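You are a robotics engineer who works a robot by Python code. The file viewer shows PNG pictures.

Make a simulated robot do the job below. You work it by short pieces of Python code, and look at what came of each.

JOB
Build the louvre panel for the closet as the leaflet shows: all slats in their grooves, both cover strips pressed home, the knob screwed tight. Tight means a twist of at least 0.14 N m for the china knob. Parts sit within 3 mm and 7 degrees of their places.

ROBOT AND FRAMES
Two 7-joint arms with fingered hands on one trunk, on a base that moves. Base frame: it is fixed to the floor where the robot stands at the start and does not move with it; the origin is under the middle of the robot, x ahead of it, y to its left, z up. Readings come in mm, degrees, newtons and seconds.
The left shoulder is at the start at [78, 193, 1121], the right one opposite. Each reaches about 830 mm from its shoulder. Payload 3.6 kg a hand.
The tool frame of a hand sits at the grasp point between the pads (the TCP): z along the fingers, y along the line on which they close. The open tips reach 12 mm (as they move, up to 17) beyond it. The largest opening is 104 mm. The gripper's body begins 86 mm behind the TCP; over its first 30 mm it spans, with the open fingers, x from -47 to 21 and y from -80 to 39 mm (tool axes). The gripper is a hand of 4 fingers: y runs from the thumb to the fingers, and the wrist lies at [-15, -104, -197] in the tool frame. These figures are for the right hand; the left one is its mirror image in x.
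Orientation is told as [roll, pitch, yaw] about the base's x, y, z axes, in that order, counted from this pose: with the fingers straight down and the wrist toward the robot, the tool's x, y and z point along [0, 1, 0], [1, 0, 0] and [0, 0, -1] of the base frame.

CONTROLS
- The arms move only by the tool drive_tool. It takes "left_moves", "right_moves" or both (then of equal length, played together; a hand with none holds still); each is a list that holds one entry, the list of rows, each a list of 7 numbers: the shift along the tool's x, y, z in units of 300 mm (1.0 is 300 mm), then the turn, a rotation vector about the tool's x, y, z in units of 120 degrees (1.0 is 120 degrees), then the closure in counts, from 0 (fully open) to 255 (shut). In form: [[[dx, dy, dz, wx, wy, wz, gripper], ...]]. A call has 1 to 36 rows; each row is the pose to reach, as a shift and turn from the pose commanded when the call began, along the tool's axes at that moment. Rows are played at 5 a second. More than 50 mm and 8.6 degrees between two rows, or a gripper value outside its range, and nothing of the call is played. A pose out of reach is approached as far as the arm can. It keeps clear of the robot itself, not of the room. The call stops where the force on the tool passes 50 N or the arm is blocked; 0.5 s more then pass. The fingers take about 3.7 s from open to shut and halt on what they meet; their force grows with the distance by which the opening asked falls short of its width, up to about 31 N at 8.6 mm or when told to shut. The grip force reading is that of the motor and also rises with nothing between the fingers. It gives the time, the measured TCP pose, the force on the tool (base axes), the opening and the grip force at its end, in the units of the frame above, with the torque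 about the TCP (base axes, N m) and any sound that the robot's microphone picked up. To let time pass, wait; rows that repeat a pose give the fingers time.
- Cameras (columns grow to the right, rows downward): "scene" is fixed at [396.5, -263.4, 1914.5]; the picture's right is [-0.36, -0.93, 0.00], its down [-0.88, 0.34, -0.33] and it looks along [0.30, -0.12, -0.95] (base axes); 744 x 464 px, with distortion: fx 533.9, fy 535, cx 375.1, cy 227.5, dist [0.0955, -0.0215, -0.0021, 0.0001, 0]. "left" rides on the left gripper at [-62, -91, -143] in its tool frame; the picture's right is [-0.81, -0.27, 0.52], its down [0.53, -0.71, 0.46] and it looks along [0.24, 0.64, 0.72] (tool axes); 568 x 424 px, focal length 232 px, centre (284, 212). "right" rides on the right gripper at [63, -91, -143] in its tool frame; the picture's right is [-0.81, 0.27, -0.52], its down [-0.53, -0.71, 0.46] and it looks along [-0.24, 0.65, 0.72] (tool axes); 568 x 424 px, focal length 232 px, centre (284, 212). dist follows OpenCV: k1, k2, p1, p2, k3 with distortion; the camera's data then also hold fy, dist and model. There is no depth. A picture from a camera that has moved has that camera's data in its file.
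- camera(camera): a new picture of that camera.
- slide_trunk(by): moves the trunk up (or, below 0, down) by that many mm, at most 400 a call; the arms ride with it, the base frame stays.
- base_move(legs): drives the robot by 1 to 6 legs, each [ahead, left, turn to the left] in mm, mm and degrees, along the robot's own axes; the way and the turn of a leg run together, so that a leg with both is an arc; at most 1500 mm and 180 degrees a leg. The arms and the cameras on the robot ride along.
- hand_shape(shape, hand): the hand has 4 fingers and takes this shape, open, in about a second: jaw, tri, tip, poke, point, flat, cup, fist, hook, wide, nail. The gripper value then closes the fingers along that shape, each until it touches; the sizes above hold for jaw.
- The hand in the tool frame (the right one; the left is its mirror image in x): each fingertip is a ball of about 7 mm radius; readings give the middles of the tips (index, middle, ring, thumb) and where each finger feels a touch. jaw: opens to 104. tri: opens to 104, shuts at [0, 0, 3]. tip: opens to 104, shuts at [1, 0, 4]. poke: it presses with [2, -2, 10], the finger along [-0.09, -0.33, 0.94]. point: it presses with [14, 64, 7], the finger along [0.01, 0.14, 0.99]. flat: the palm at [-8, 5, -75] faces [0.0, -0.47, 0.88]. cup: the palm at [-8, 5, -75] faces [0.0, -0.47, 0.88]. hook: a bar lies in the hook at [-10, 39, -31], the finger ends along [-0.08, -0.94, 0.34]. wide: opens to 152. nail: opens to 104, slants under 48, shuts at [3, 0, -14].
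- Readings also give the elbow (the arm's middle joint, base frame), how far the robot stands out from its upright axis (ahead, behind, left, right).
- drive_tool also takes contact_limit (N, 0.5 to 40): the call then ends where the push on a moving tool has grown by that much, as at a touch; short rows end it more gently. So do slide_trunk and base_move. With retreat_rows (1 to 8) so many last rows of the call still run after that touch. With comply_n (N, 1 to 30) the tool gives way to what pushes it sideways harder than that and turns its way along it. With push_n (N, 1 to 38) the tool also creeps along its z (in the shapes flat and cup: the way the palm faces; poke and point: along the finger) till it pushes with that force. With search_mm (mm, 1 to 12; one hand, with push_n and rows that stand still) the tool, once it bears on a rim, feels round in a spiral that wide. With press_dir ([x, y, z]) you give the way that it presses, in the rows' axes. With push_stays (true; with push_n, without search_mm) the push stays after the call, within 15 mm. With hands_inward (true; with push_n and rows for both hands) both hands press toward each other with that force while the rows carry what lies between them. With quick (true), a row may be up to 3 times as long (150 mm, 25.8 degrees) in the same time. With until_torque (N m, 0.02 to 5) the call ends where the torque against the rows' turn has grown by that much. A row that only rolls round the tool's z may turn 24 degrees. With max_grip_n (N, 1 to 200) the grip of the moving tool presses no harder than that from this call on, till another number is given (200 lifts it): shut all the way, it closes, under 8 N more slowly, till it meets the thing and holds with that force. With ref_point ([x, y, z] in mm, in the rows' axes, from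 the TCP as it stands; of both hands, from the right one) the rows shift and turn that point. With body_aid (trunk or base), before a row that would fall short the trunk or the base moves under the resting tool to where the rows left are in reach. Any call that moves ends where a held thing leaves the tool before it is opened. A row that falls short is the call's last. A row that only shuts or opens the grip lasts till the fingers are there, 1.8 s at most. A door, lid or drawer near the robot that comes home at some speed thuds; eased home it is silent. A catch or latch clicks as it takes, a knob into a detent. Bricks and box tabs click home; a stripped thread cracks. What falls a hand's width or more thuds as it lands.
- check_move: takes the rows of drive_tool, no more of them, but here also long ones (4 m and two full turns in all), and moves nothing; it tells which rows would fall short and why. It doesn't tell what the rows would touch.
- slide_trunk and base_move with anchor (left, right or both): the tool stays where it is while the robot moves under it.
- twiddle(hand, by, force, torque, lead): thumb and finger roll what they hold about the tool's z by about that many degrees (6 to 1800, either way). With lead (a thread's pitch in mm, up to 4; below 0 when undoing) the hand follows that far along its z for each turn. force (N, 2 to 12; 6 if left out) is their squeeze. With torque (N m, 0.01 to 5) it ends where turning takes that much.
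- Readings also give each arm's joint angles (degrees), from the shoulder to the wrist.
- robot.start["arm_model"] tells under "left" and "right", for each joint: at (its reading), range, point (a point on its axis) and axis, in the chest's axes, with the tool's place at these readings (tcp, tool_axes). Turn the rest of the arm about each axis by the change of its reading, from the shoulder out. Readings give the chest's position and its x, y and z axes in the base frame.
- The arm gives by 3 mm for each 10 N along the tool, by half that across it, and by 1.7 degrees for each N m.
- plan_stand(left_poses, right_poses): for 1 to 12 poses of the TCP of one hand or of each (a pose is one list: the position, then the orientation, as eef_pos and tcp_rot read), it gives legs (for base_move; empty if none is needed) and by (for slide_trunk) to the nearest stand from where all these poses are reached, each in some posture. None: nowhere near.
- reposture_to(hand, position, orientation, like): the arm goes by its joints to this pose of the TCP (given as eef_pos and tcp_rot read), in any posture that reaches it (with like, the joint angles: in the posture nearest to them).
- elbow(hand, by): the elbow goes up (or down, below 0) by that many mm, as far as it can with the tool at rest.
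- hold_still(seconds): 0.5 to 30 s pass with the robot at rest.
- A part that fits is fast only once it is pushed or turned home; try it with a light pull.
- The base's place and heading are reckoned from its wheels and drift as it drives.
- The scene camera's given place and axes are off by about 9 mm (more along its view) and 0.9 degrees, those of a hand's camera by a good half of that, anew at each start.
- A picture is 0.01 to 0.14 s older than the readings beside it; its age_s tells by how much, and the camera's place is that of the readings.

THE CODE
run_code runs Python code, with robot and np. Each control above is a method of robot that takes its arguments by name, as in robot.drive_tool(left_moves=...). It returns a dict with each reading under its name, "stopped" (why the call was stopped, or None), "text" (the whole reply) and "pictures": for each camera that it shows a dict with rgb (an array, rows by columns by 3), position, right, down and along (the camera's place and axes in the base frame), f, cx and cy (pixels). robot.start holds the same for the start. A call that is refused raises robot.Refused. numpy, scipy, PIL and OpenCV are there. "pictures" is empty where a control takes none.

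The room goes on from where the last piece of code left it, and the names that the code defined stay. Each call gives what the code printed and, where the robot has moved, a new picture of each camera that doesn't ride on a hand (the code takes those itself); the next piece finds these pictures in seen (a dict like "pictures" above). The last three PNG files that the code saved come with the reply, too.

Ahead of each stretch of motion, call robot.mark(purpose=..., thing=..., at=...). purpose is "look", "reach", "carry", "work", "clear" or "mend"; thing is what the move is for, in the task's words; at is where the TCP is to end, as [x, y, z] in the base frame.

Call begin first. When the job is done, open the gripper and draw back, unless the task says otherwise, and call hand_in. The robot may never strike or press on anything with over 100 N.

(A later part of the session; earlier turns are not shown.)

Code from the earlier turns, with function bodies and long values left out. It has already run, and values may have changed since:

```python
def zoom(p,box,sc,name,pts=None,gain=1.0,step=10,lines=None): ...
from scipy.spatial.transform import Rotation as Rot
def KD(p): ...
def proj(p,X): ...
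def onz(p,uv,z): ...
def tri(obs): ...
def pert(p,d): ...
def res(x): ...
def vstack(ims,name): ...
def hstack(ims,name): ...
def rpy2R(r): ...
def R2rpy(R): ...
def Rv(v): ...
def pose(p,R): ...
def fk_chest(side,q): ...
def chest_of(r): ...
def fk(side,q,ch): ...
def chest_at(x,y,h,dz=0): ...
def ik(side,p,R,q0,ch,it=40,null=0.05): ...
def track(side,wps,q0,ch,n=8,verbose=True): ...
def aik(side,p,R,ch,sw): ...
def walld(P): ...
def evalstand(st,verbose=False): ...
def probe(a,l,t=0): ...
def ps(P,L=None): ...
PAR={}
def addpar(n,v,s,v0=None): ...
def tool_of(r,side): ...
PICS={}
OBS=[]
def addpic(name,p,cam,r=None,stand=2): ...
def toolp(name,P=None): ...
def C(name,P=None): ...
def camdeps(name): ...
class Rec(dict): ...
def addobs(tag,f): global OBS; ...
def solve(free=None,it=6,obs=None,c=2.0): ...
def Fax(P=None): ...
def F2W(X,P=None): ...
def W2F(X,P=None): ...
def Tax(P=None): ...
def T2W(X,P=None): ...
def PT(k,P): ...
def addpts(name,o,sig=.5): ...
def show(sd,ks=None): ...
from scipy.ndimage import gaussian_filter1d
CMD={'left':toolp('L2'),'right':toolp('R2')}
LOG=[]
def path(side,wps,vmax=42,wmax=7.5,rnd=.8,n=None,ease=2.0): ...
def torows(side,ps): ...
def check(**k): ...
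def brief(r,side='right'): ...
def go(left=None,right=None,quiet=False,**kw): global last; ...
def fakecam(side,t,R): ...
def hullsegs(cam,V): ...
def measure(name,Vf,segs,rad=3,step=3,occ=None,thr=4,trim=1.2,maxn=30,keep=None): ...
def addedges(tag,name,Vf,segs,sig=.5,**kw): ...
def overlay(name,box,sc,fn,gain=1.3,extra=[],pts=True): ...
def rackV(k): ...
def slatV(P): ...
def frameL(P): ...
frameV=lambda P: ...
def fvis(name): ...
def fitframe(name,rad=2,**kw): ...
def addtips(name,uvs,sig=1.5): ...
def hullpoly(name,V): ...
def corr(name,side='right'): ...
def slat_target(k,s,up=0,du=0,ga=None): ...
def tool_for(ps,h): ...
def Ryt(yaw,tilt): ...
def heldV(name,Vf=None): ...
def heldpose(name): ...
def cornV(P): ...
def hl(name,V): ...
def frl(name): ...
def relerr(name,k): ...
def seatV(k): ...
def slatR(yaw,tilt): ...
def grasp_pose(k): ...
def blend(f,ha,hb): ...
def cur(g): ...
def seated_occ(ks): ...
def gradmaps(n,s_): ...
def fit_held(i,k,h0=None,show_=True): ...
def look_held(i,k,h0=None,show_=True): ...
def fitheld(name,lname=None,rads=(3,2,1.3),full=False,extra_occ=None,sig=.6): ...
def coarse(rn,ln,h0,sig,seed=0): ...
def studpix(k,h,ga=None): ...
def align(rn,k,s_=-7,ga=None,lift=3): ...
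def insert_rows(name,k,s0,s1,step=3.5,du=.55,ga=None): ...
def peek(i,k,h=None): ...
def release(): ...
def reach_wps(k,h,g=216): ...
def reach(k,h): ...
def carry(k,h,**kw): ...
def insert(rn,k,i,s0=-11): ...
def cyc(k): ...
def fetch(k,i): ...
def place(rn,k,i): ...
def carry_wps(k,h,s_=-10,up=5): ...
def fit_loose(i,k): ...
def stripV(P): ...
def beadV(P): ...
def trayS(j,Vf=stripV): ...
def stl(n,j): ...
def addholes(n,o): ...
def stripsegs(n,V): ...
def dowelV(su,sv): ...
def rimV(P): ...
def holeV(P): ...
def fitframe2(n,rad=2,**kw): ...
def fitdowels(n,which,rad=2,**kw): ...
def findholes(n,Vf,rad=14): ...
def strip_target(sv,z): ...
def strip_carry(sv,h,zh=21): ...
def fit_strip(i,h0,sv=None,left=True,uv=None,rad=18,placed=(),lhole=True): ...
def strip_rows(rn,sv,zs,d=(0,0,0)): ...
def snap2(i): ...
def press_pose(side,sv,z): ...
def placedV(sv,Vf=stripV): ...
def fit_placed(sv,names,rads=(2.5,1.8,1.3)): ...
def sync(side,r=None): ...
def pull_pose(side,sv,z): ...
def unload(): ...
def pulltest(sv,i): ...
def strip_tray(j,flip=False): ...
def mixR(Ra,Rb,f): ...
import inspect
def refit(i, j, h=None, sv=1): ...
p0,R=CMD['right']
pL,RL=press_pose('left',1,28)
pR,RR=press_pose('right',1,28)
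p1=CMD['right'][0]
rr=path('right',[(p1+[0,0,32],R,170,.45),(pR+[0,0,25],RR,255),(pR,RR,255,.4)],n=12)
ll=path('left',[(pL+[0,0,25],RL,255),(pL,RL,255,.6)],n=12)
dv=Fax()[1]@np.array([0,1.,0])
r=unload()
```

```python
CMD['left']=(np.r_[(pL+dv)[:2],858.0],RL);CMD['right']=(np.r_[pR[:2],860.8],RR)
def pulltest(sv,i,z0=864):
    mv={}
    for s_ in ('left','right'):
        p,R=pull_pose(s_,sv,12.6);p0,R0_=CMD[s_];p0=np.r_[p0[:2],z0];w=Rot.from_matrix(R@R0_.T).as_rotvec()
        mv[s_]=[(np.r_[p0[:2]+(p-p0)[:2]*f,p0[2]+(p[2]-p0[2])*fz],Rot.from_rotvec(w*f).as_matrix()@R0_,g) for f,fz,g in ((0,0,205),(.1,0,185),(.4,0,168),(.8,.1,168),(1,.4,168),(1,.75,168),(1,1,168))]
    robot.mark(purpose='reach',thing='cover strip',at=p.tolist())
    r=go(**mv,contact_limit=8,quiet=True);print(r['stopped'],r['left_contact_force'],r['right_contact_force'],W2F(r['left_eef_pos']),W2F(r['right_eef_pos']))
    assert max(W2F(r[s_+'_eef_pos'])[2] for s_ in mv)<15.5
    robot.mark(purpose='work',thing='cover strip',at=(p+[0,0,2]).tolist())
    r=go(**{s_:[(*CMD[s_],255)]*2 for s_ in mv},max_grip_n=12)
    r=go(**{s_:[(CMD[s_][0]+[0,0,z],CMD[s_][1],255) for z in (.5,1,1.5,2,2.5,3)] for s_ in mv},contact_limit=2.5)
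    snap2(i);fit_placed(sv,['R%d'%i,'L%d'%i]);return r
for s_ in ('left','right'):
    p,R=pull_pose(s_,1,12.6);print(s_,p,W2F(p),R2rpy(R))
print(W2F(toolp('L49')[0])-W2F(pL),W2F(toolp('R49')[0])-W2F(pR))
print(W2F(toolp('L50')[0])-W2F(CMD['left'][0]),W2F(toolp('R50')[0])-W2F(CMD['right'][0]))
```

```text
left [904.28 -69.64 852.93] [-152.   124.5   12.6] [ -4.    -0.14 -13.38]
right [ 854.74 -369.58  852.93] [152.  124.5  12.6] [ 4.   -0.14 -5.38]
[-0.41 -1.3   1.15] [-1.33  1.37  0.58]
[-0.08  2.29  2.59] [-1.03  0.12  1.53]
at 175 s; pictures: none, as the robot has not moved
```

```python
r=pulltest(1,51)
overlay('R51',(100,130,400,350),4,'a.png',gain=1.6);overlay('L51',(200,150,480,350),4,'b.png')
print(W2F(toolp('R51')[0]),W2F(toolp('L51')[0]),W2F(CMD['right'][0]),W2F(CMD['left'][0]))
```

```text
None [1.3, 0.6, 0.3] [-0.4, 0.4, 0.1] [-154.17  123.25   13.37] [151.54 124.39  13.17]
left t 178.8 pos [903.3, -67.0, 853.8] cmd [904.28 -69.64 852.93] fk [901.81 -69.13 853.48] rot [-3.8, 0.0, -13.8] cmd [ -4.    -0.14 -13.38]
  F [-0.6, 0.3, 0.3] M [0.0, -0.04, -0.06] w 21.0 gf 12.5 tips [[-6.0, 18.5, 4.3], [11.7, 17.0, 4.1], [26.9, 15.0, -0.3], [0.5, -19.2, 2.7]] q [106.6, 26.1, -77.4, 69.9, -114.3, 55.0, -157.4] elbow [551.4, 111.8, 1050.0]
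  > left_mean force: [0.05, 0.04, 0.6]
  > left_touch: [[-7.3, 13.5, 4.5], [10.3, 12.5, 3.9], [25.8, 10.7, 2.1], [-0.3, -12.7, 3.5]]
  > right_mean force: [-0.09, -0.18, 1.13]
  > right_touch: [[5.4, 11.6, 6.7], [-11.3, 10.6, 4.8], [-26.7, 9.6, 4.0], [-0.6, -14.3, 5.5]]
  > left joints allow a turn about the tool's z of: [10.0, -90.0]
  > right joints allow a turn about the tool's z of: [150.0, -40.0]
right t 178.8 pos [854.9, -368.4, 855.6] cmd [ 854.74 -369.58  852.93] fk [ 854.33 -369.16  856.52] rot [3.8, -0.1, -5.3] cmd [ 4.   -0.14 -5.38]
  F [1.6, 0.7, 1.5] M [0.01, 0.01, 0.01] w 18.6 gf 5.6 tips [[6.0, 16.9, 3.9], [-11.0, 18.2, 4.3], [-27.0, 12.9, 0.2], [0.6, -18.9, 3.1]] q [132.8, 52.4, -117.7, 108.2, -128.8, 58.9, -91.5] elbow [604.0, -615.6, 1149.2]
  > left_mean force: [0.05, 0.04, 0.6]
  > left_touch: [[-7.3, 13.5, 4.5], [10.3, 12.5, 3.9], [25.8, 10.7, 2.1], [-0.3, -12.7, 3.5]]
  > right_mean force: [-0.09, -0.18, 1.13]
  > right_touch: [[5.4, 11.6, 6.7], [-11.3, 10.6, 4.8], [-26.7, 9.6, 4.0], [-0.6, -14.3, 5.5]]
  > left joints allow a turn about the tool's z of: [10.0, -90.0]
  > right joints allow a turn about the tool's z of: [150.0, -40.0]
left t 180.7 pos [903.2, -68.2, 854.0] cmd [903.2 -68.2 854. ] fk [901.82 -69.24 854.84] rot [-3.8, 0.0, -13.8] cmd [ -3.8   0.  -13.8]
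  F [0.5, 0.8, -1.6] M [0.02, 0.01, -0.02] w 21.6 gf 12.1 tips [[-6.0, 18.5, 4.3], [11.4, 16.4, 2.4], [26.9, 15.0, -0.3], [-0.2, -18.1, 3.2]] q [106.7, 26.2, -77.4, 70.1, -114.3, 55.0, -157.3] elbow [548.1, 112.5, 1051.2]
  > left_touch: [[-6.9, 12.8, 3.9], [10.9, 11.8, 3.0], [26.3, 10.9, 2.0], [-0.1, -12.4, 4.3]]
  > right_touch: [[6.0, 11.6, 10.2], [-11.2, 10.7, 9.1], -, [-2.3, -13.8, 10.3]]
  > left joints allow a turn about the tool's z of: [10.0, -90.0]
  > right joints allow a turn about the tool's z of: [150.0, -40.0]
  > stopped in row 6 (left hand): the force on the tool changed by as much as was asked; the commanded pose now lies on the row's line, as far along as the tool got
right t 180.7 pos [853.9, -369.1, 858.0] cmd [ 853.9 -369.1  858. ] fk [ 854.25 -369.38  858.97] rot [3.9, -0.1, -5.4] cmd [ 3.9 -0.1 -5.4]
  F [-1.2, -0.5, 2.8] M [-0.01, 0.03, -0.03] w 19.2 gf 7.5 tips [[6.1, 13.9, 2.6], [-11.0, 14.8, 3.1], [-26.3, 12.5, -0.2], [1.2, -14.8, 2.2]] q [133.1, 52.5, -117.6, 108.3, -128.4, 59.1, -91.8] elbow [604.6, -617.7, 1150.8]
  > left_touch: [[-6.9, 12.8, 3.9], [10.9, 11.8, 3.0], [26.3, 10.9, 2.0], [-0.1, -12.4, 4.3]]
  > right_touch: [[6.0, 11.6, 10.2], [-11.2, 10.7, 9.1], -, [-2.3, -13.8, 10.3]]
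  > left joints allow a turn about the tool's z of: [10.0, -90.0]
  > right joints allow a turn about the tool's z of: [150.0, -40.0]
  > stopped in row 6 (left hand): the force on the tool changed by as much as was asked; the commanded pose now lies on the row's line, as far along as the tool got
cs1 [ 0.15  0.07 -0.06  1.16  1.59] +- [0.28 0.29 0.29 0.6  0.56]
e_R51 [ 1.21  1.27  0.04  0.01  0.   -0.09] +- [0.2  0.18 0.37 0.06 0.06 0.05]
e_L51 [-0.12 -0.46  1.33 -0.01 -0.01  0.01] +- [0.27 0.16 0.37 0.06 0.06 0.05]
[150.31 124.91  18.09] [-152.78  122.34   14.81] [151.67 123.6   17.67] [-153.25  123.2    13.67]
at 181 s; pictures: scene, a.png, b.png
```

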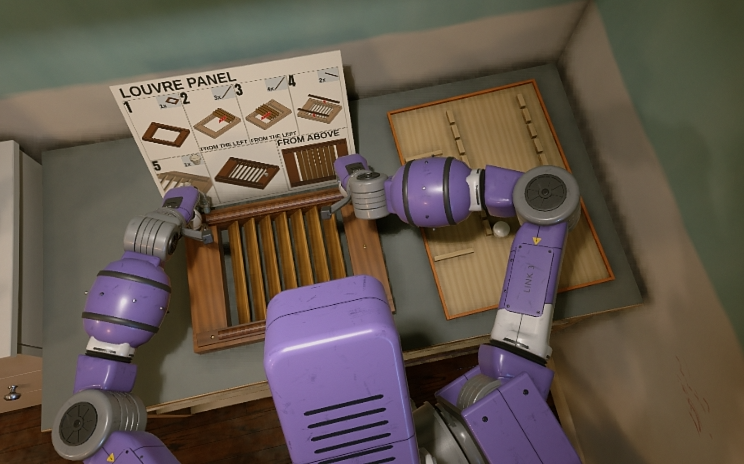

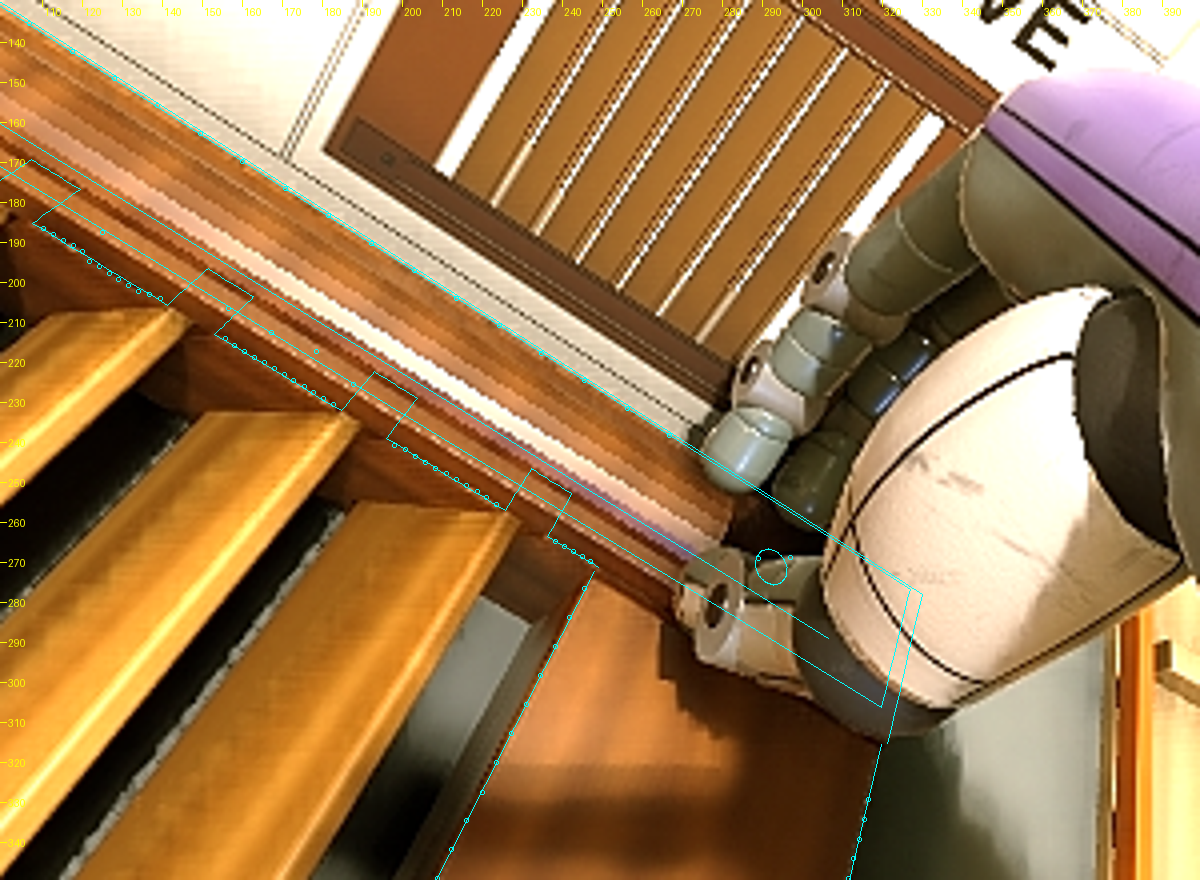

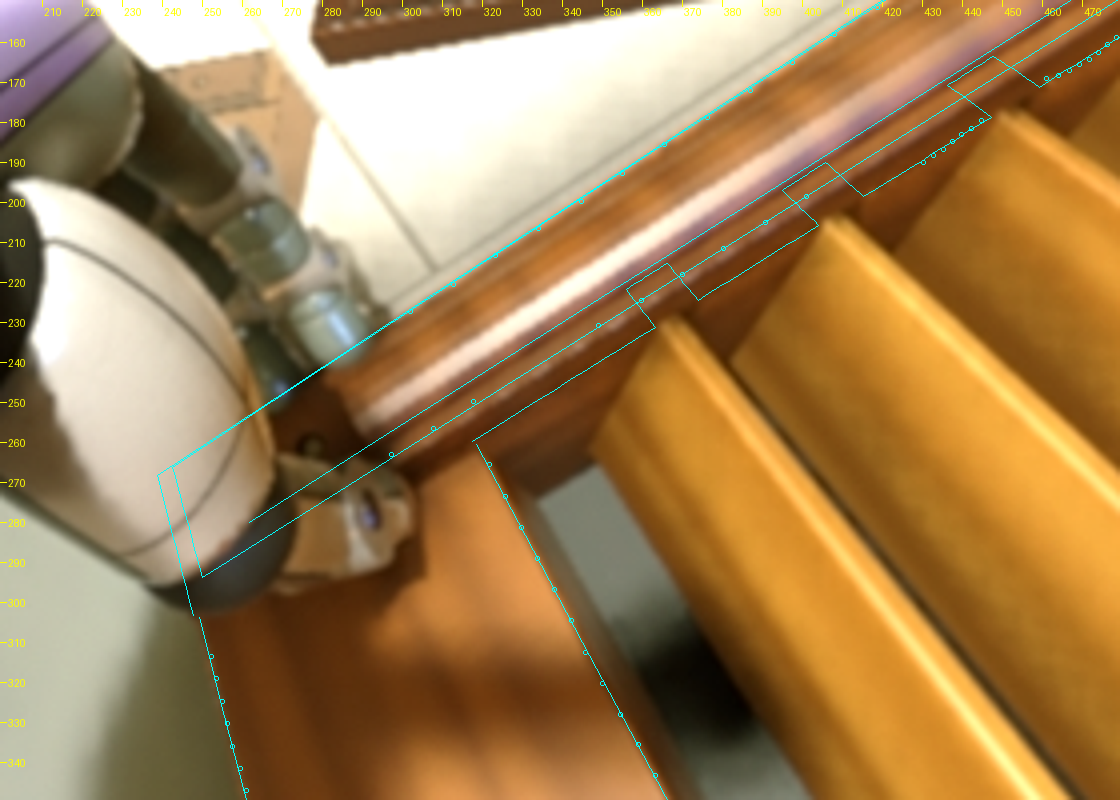

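```python
PAR['cs1'][:]=0;fit_placed(1,['R51','L51'],rads=(1.5,1.2));print(PAR['cs-1'])
from PIL import Image
K0=np.array([662,-650,828.]);ims=[]
for n in PICS:
    cam=C(n);d=(K0-cam['position'])
    if d@cam['along']<30: continue
    uv=proj(cam,K0)[0];H,W=PICS[n]['p']['rgb'].shape[:2]
    if 10<uv[0]<W-10 and 10<uv[1]<H-10:
        el=np.degrees(np.arcsin(-d[2]/np.linalg.norm(d)))
        print(n,uv,round(np.linalg.norm(d)),round(el),round(np.degrees(np.arctan2(d[1],d[0]))))
        ims.append((n,uv,np.linalg.norm(d)))
from PIL import ImageDraw
T=Image.new('RGB',(240*6,240*((len(ims)+5)//6)))
for k,(n,uv,d) in enumerate(ims):
    a=np.clip(PICS[n]['p']['rgb'],0,255).astype(np.uint8);im=Image.fromarray(a).crop((int(uv[0])-40,int(uv[1])-40,int(uv[0])+40,int(uv[1])+40)).resize((240,240),Image.BICUBIC)
    ImageDraw.Draw(im).text((3,3),n,fill=(0,255,255));T.paste(im,(240*(k%6),240*(k//6)))
T.save('a.png')
```

```text
cs1 [-0.02 -0.55 -0.59  4.58  5.08] +- [0.3  0.29 0.29 0.82 0.79]
e_R51 [ 3.55  0.95  0.01 -0.03  0.03 -0.04] +- [0.38 0.18 0.38 0.06 0.06 0.05]
e_L51 [ 2.77 -0.83  0.86  0.03  0.01  0.03] +- [0.41 0.17 0.38 0.06 0.06 0.05]
[-0.29 -0.38 -0.03 -0.16  0.79]
S0 [501.07 230.26] 1177 67 -56
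R0 [341.31 232.4 ] 634 38 -37
R2 [231.42 330.94] 414 70 -46
R3 [168.1  279.93] 193 75 -6
R4 [178.6  269.24] 159 72 -8
R9 [124.94 313.21] 153 82 27
S32 [501.12 230.24] 1177 67 -56
R42 [374.08 254.8 ] 280 37 -135
R43 [393.8  245.54] 265 32 -136
at 181 s; pictures: a.png
```

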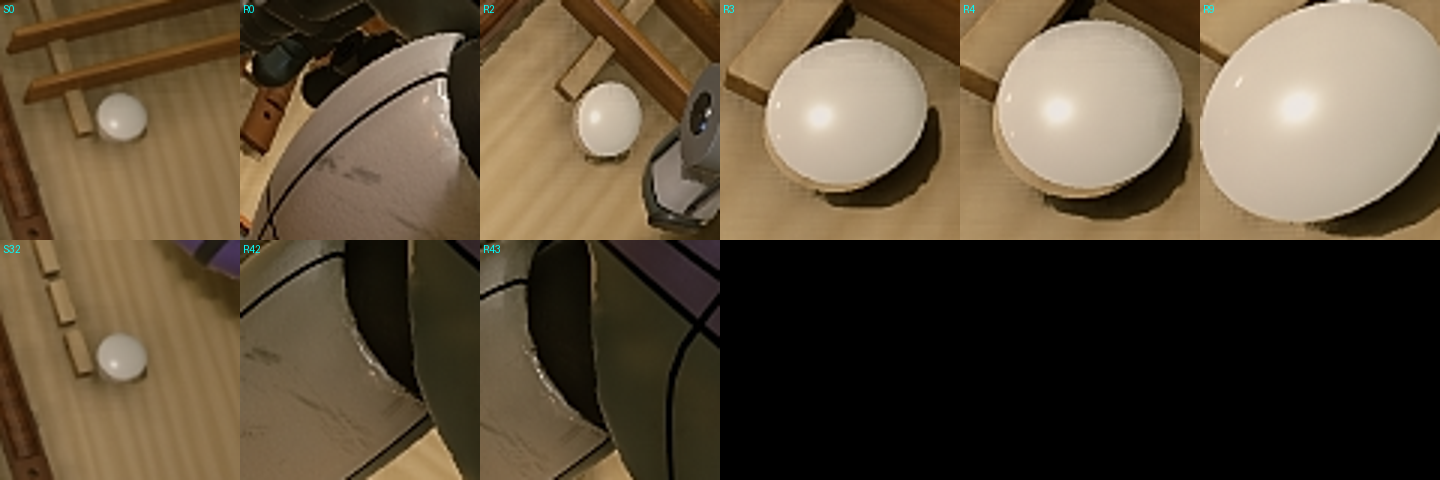

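```python
for c,r_ in LOG:
    if 'heard' in r_.get('text',''): print(r_['time'],W2F(r_['left_eef_pos']),W2F(r_['right_eef_pos']),[l for l in r_['text'].split('\n') if 'touch' in l or 'fingertips' in l or 'heard' in l])
zoom(PICS['R46']['p'],(120,0,260,110),9,'a.png',gain=.9)
zoom(PICS['R4']['p'],(120,210,240,330),8,'b.png',gain=1.2)
zoom(PICS['R2']['p'],(195,295,265,365),12,'c.png',gain=1.2)
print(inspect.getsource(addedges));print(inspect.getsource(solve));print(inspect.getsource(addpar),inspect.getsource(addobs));print(list(PICS))
```

```text
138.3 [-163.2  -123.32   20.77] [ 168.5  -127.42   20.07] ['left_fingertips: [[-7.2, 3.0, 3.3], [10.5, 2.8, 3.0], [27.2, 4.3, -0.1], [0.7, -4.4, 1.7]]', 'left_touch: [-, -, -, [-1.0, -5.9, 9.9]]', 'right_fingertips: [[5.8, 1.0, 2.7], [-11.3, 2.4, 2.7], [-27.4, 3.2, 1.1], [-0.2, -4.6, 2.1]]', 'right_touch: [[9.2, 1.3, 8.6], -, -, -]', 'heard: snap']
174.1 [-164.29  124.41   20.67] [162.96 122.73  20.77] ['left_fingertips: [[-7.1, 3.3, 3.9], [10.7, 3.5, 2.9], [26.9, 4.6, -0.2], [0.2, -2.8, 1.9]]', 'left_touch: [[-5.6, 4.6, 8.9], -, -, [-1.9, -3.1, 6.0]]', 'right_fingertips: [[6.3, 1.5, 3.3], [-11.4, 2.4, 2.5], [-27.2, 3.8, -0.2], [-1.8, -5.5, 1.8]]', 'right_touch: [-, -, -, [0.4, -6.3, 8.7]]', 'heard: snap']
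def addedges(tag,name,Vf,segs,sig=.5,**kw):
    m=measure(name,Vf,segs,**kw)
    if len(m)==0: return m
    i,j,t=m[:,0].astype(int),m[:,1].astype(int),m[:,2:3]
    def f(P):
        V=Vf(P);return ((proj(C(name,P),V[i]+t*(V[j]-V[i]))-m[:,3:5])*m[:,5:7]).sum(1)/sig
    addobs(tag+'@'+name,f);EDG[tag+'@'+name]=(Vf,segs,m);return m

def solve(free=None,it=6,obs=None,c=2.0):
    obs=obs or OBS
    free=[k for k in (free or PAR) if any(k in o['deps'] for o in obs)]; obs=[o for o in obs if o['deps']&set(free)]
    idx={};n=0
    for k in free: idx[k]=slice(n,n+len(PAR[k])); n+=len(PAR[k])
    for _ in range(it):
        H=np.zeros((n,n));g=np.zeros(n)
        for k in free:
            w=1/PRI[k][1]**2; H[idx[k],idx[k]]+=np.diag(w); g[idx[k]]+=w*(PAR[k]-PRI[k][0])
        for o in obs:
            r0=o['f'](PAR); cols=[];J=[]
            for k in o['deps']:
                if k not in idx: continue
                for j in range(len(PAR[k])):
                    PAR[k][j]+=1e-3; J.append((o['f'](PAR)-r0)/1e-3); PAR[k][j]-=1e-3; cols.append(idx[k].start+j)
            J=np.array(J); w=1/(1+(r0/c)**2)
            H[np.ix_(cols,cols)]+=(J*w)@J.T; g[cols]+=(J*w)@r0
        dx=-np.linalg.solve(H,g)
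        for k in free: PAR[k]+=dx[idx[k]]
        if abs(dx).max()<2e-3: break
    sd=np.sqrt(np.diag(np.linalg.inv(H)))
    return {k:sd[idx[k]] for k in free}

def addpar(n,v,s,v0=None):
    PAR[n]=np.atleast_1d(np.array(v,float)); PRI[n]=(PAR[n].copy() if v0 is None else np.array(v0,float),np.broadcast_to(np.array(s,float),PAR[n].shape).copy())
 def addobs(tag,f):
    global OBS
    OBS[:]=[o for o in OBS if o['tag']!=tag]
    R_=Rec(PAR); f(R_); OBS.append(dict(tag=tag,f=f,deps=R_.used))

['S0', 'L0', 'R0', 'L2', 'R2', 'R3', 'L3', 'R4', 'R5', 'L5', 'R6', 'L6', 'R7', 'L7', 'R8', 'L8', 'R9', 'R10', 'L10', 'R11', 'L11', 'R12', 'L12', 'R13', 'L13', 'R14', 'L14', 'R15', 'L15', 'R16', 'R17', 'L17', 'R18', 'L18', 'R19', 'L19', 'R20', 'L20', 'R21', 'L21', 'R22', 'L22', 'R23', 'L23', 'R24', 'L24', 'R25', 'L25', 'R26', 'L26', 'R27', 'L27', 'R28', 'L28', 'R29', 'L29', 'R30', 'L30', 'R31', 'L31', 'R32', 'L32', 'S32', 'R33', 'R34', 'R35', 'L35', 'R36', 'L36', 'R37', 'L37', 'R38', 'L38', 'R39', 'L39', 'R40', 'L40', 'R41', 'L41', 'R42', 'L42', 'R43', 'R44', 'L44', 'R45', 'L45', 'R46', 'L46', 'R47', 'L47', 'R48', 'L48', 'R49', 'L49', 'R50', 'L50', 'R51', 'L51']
at 181 s; pictures: a.png, b.png, c.png
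```

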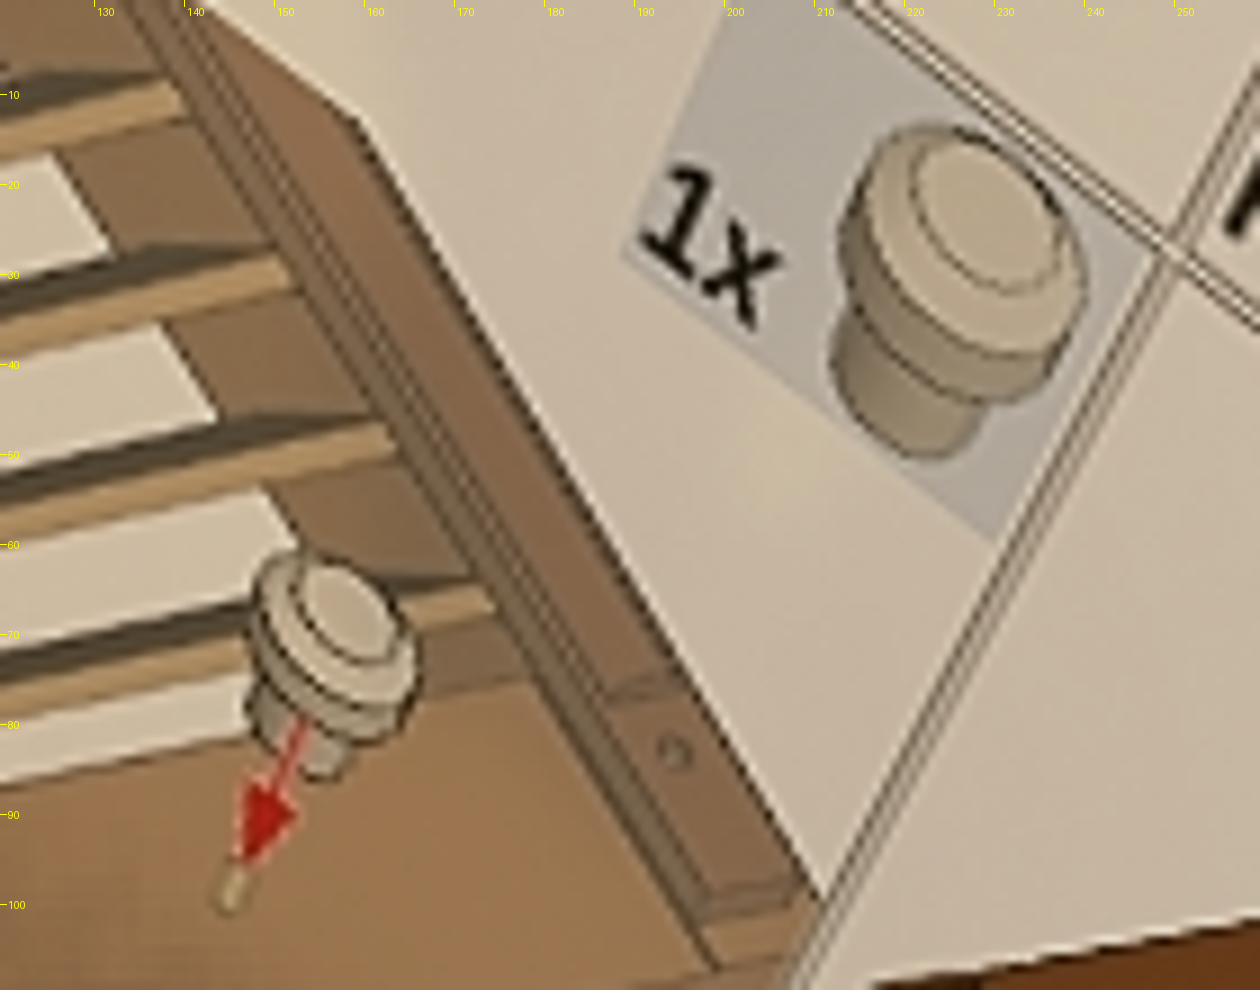

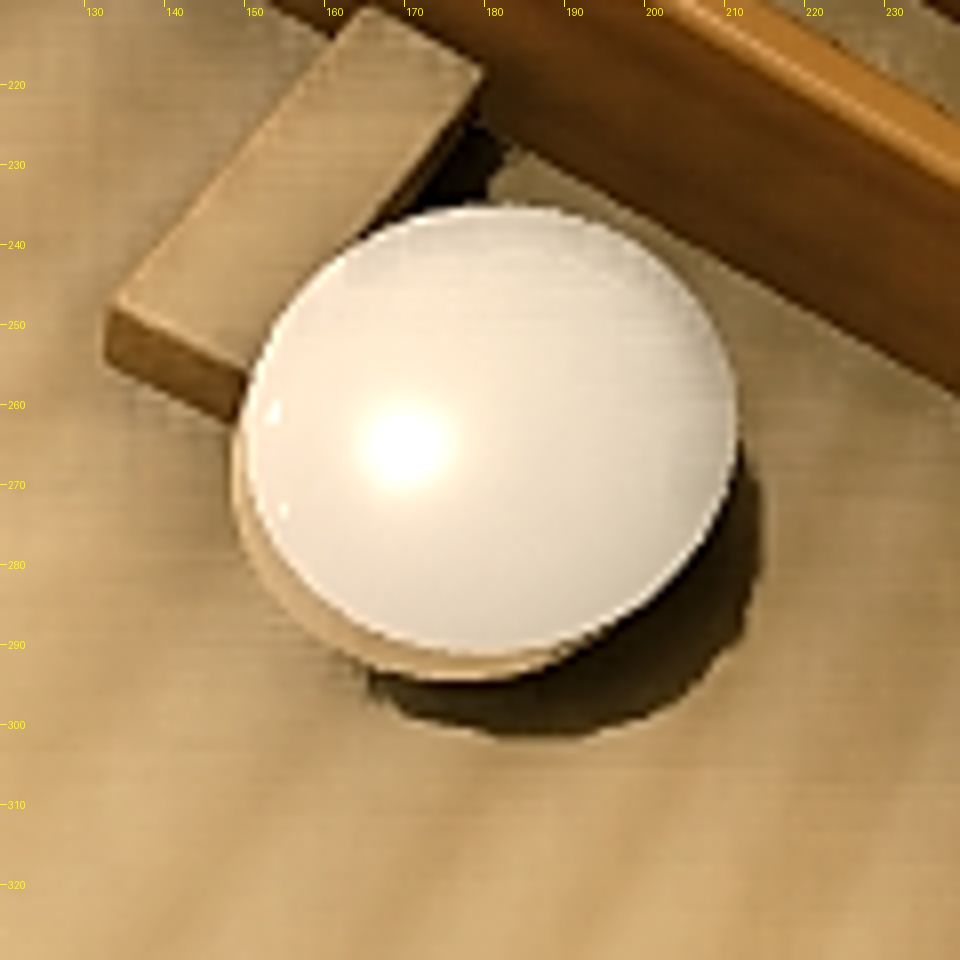

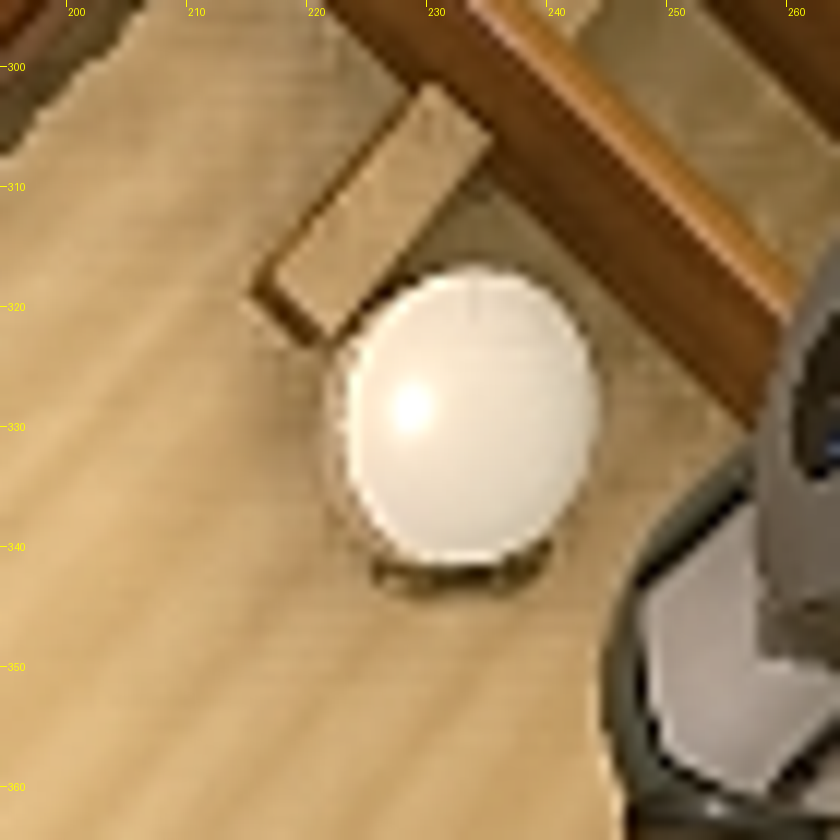

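```python
NA=36;ang=np.linspace(0,2*np.pi,NA,endpoint=False);CIR=np.c_[np.cos(ang),np.sin(ang),0*ang];CSEG=[(k,(k+1)%NA) for k in range(NA)]
pts={'R4':(181,263),'R2':(233.7,329.2),'S32':(501.5,229)}
import cv2
def knobcontour(n,c,rad):
    a=PICS[n]['p']['rgb'].astype(float);w=a[...,2]
    from scipy.ndimage import map_coordinates
    out=[]
    for t in np.linspace(0,2*np.pi,48,endpoint=False):
        rs=np.arange(rad*.6,rad*1.5,.1);X=c[0]+rs*np.cos(t);Y=c[1]+rs*np.sin(t)
        v=gaussian_filter1d(map_coordinates(w,[Y,X],order=1),5);g=-np.gradient(v);k=g.argmax();out.append((X[k],Y[k]))
    return np.array(out)
KC={n:knobcontour(n,c,r_) for n,c,r_ in (('R4',(181,263),29),('R2',(233.7,329.2),11.5),('R3',(170,276),25),('R9',(126,308),38),('S32',(501.5,229),8))}
addpar('K',[662,-650,833,18],[20,20,20,5])
for n,c in KC.items():
    def f(P,n=n,c=c):
        cam=C(n,P);X=np.array([onz(cam,uv,P['K'][2]) for uv in c]).reshape(-1,3);d=np.linalg.norm(X[0]-cam['position'])
        return (np.linalg.norm(X[:,:2]-P['K'][:2],axis=1)-P['K'][3])*cam['f']/d/1.0
    addobs('kn@'+n,f)
sd=solve(['K'],it=15);show(sd)
for o in OBS[-5:]: print(o['tag'],np.round(np.percentile(o['f'](PAR),[10,50,90]),2))
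K=PAR['K']
for n,fn,c in (('R4','a.png',(181,263)),('R9','b.png',(126,308)),('R3','c.png',(170,276))):
    ls=[proj(C(n),np.r_[CIR,CIR[:1]]*K[3]+K[:3]-[0,0,dz]) for dz in (0,8)]
    zoom(PICS[n]['p'],(c[0]-60,c[1]-60,c[0]+60,c[1]+60),8,fn,lines=ls,pts=list(KC[n]),gain=1.2)
```

```text
K [ 664.31 -650.    834.6    17.14] +- [0.17 0.08 0.59 0.09]
kn@R4 [-0.85  0.15  1.09]
kn@R2 [-0.25 -0.03  0.3 ]
kn@R3 [-0.22 -0.07  0.65]
kn@R9 [-0.24 -0.07  0.06]
kn@S32 [-0.52 -0.08  0.25]
at 181 s; pictures: a.png, b.png, c.png
```

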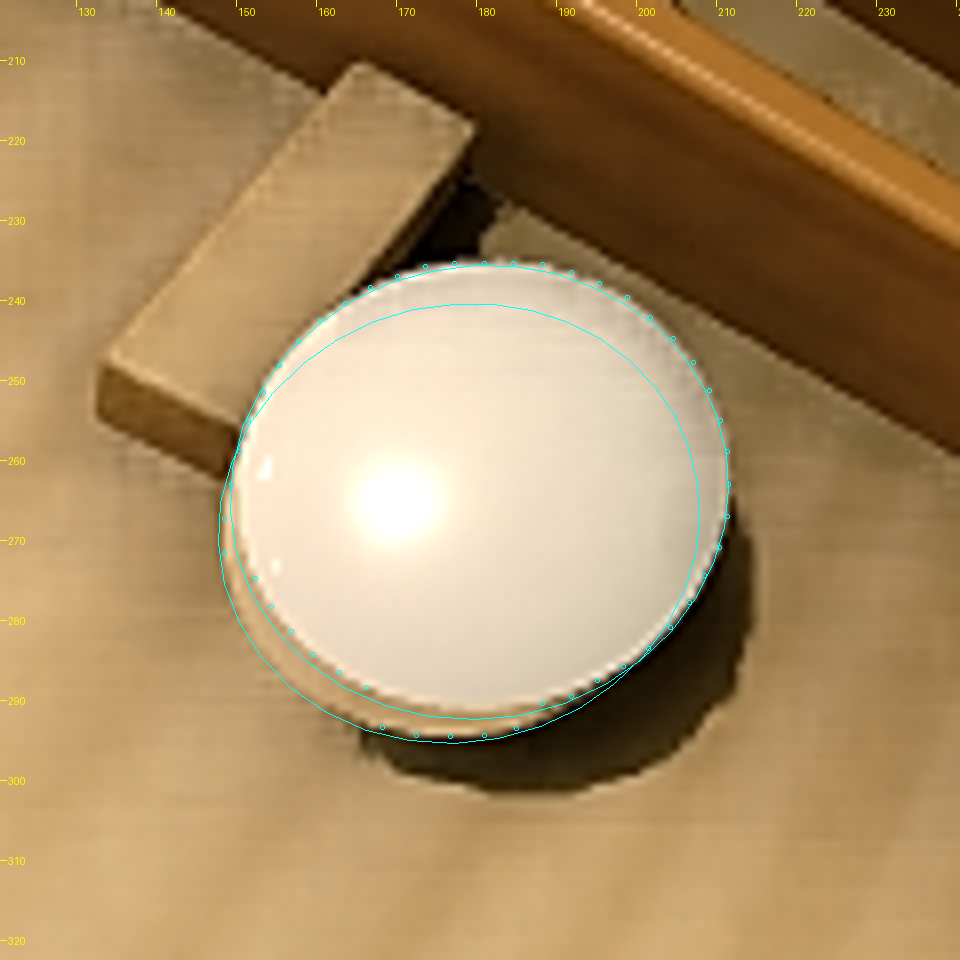

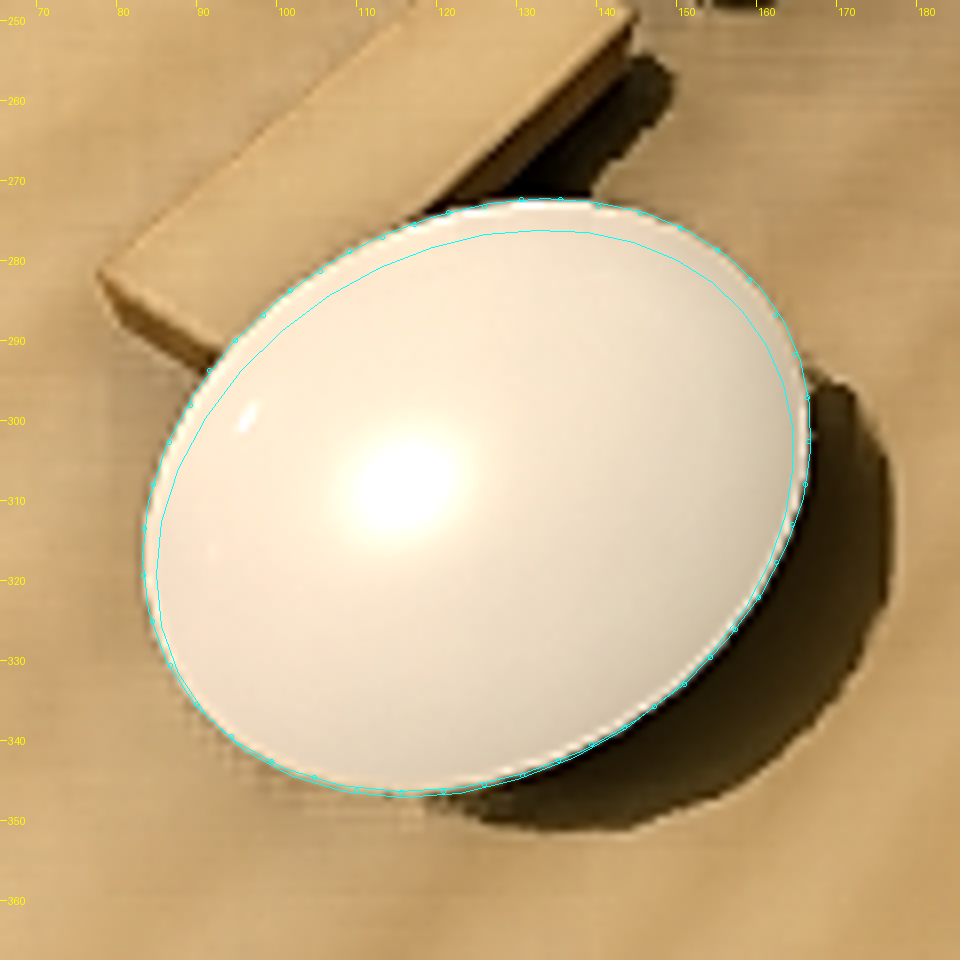

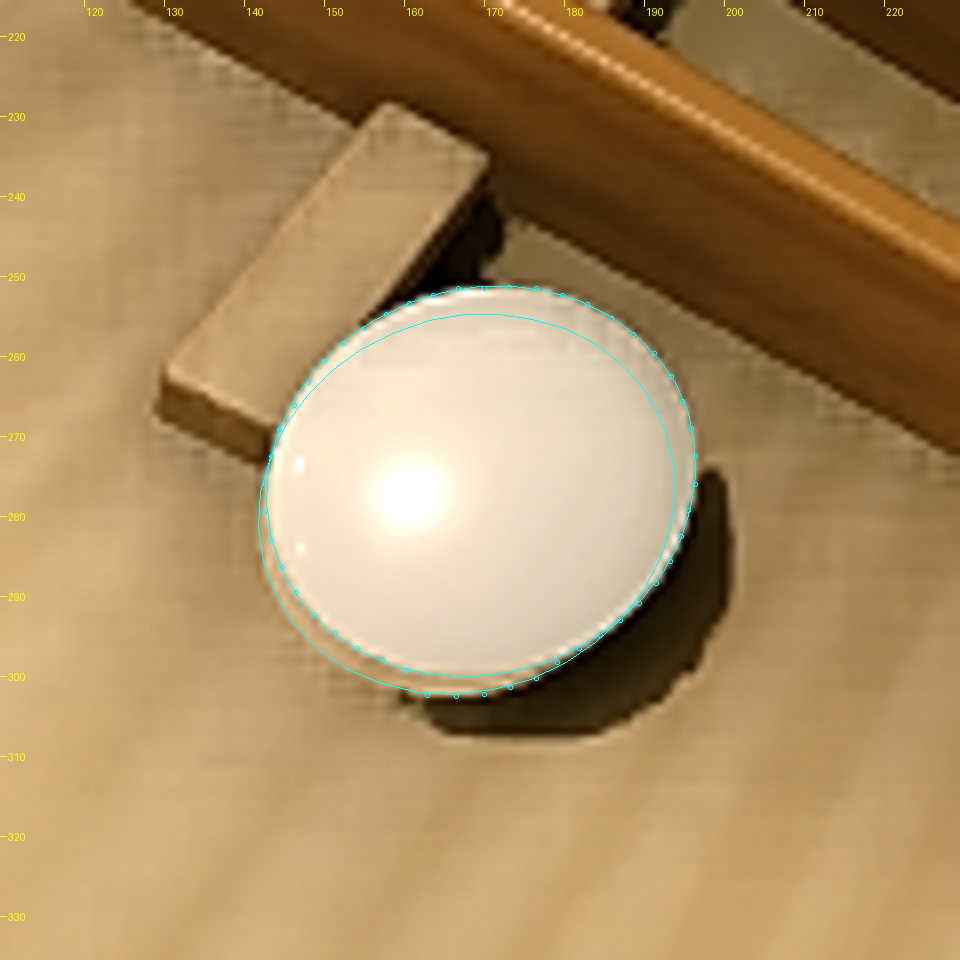

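```python
print(tri([(C('R4'),(133.5,247.5)),(C('R9'),(78,281)),(C('R3'),(130,262)),(C('R2'),(217.5,317.5))]))
print(tri([(C('R4'),(179.7,218.5)),(C('R9'),(144.5,250.5)),(C('R3'),(169.5,235)),(C('R2'),(235.5,306))]))
print([(j['range']) for j in robot.start['arm_model']['right']['joints']] if 'joints' in robot.start['arm_model']['right'] else robot.start['arm_model']['right'].keys())
for c,r_ in LOG:
    if 'right_eef_pos' in r_ and (r_['right_eef_pos'][1]<-480 or r_['time']>140) and (r_['time']>108 or r_['time']<40): print(r_['time'],r_['right_eef_pos'],r_['right_tcp_rot'],r_['right_joint angles'] if 'right_joint angles' in r_ else [r_[k] for k in r_ if 'right_joint' in k],r_['right_elbow'])
```

```text
(array([ 666.98, -621.29,  820.71]), [array([-0.1,  0.1]), array([0.3, 0.2]), array([-0. , -0.5]), array([-0.1,  0.1])])
(array([ 697.23, -635.85,  820.46]), [array([-0.2,  0.4]), array([-0.1, -1.7]), array([0.9, 0.2]), array([-0.3,  0.3])])
dict_keys(['at', 'range', 'point', 'axis', 'slides', 'tcp', 'tool_axes'])
12.3 [690.1, -716.0, 875.0] [0.0, -0.2, -6.6] [62.2, 119.6, -66.2, 114.3, 77.9, -17.9, 35.3] [351.3, -717.1, 1237.7]
13.7 [690.3, -715.0, 840.3] [0.0, 0.0, -7.2] [65.9, 114.9, -72.0, 113.3, 64.0, -18.1, 46.1] [353.7, -724.0, 1216.1]
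15.6 [692.2, -715.4, 838.8] [0.0, -0.2, -7.0] [65.8, 114.8, -71.8, 113.2, 64.1, -17.9, 45.7] [355.7, -726.0, 1215.0]
30.8 [732.2, -719.7, 841.0] [-0.1, -0.1, 0.9] [22.4, 120.7, -45.2, 102.7, 43.5, 4.1, 75.4] [447.5, -691.0, 1260.8]
32.5 [732.2, -719.6, 840.8] [-0.1, -0.2, 1.2] [22.3, 120.7, -45.2, 102.7, 43.4, 4.4, 75.3] [447.2, -692.9, 1260.4]
122.7 [776.3, -530.4, 826.5] [4.1, -0.3, 87.1] [89.5, 71.3, -65.6, 79.0, -60.8, 75.5, 102.9] [519.4, -690.5, 1065.9]
124.3 [775.9, -530.4, 824.6] [4.1, -0.3, 87.1] [89.3, 71.2, -65.6, 78.8, -60.8, 75.3, 102.7] [517.9, -687.3, 1064.6]
141.4 [608.3, -328.7, 851.2] [3.8, -0.1, 174.6] [100.5, 44.6, -77.9, 111.8, -67.9, 100.7, 86.7] [614.7, -580.1, 1045.0]
143.0 [608.1, -328.8, 851.4] [3.7, -0.2, 174.7] [100.5, 44.6, -77.9, 111.9, -67.9, 100.8, 86.6] [614.7, -580.1, 1045.0]
144.6 [608.2, -329.0, 851.7] [3.7, -0.1, 174.7] [100.5, 44.6, -77.9, 112.0, -67.9, 100.8, 86.6] [614.7, -580.1, 1045.0]
146.3 [608.0, -328.4, 854.8] [3.7, -0.1, 174.6] [100.8, 44.6, -77.7, 112.0, -67.5, 101.0, 86.8] [614.5, -581.7, 1041.7]
150.4 [768.3, -578.5, 852.7] [4.4, -0.2, -91.5] [134.0, 66.0, -119.8, 109.5, -115.5, 99.9, -32.6] [551.3, -668.5, 1139.1]
151.7 [769.2, -577.4, 824.8] [4.4, -0.2, -91.5] [132.4, 64.1, -123.0, 107.7, -116.3, 95.9, -30.4] [559.4, -665.3, 1138.0]
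153.0 [769.2, -577.4, 824.7] [4.4, -0.2, -91.5] [132.3, 64.2, -123.0, 107.7, -116.3, 95.8, -30.4] [558.9, -663.3, 1136.2]
158.0 [880.4, -217.3, 868.5] [4.5, -0.2, -1.7] [130.7, 27.6, -113.8, 92.1, -122.1, 60.7, -87.9] [661.9, -496.0, 1154.0]
158.9 [879.4, -218.2, 860.1] [4.4, 0.4, -3.2] [129.8, 26.9, -114.0, 91.3, -122.1, 61.5, -86.8] [659.9, -490.9, 1153.2]
160.7 [879.2, -218.0, 856.3] [4.7, 1.3, -3.2] [129.4, 26.9, -113.7, 90.4, -121.1, 60.9, -87.7] [662.4, -491.2, 1149.8]
161.4 [878.5, -219.7, 857.9] [4.6, 1.2, -2.2] [129.5, 27.2, -113.7, 90.6, -120.9, 60.5, -88.9] [662.4, -493.5, 1151.6]
162.6 [879.1, -217.8, 853.3] [4.6, 1.2, -2.2] [128.9, 27.0, -113.8, 90.2, -121.4, 60.1, -88.6] [661.6, -489.9, 1144.6]
163.9 [879.5, -216.3, 855.5] [4.6, 1.2, -2.2] [129.2, 27.0, -113.7, 90.4, -121.1, 60.3, -88.8] [661.3, -492.1, 1147.5]
166.8 [852.8, -380.3, 869.3] [-0.2, 0.3, -9.5] [136.1, 50.9, -119.1, 108.6, -125.9, 65.4, -90.3] [605.6, -610.6, 1161.0]
174.1 [851.2, -380.1, 861.1] [0.4, -0.5, -9.4] [134.1, 50.7, -118.9, 108.1, -128.3, 64.2, -88.9] [609.0, -611.0, 1155.3]
175.3 [851.6, -380.8, 861.1] [0.0, 0.1, -9.6] [134.7, 51.0, -118.7, 108.6, -127.4, 65.2, -89.6] [607.5, -613.6, 1155.8]
177.1 [854.7, -369.1, 853.5] [3.8, -0.1, -5.3] [132.6, 52.4, -117.8, 108.2, -128.9, 58.8, -91.3] [601.4, -616.2, 1149.9]
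178.8 [854.9, -368.4, 855.6] [3.8, -0.1, -5.3] [132.8, 52.4, -117.7, 108.2, -128.8, 58.9, -91.5] [604.0, -615.6, 1149.2]
180.7 [853.9, -369.1, 858.0] [3.9, -0.1, -5.4] [133.1, 52.5, -117.6, 108.3, -128.4, 59.1, -91.8] [604.6, -617.7, 1150.8]
at 181 s; pictures: none, as the robot has not moved
```

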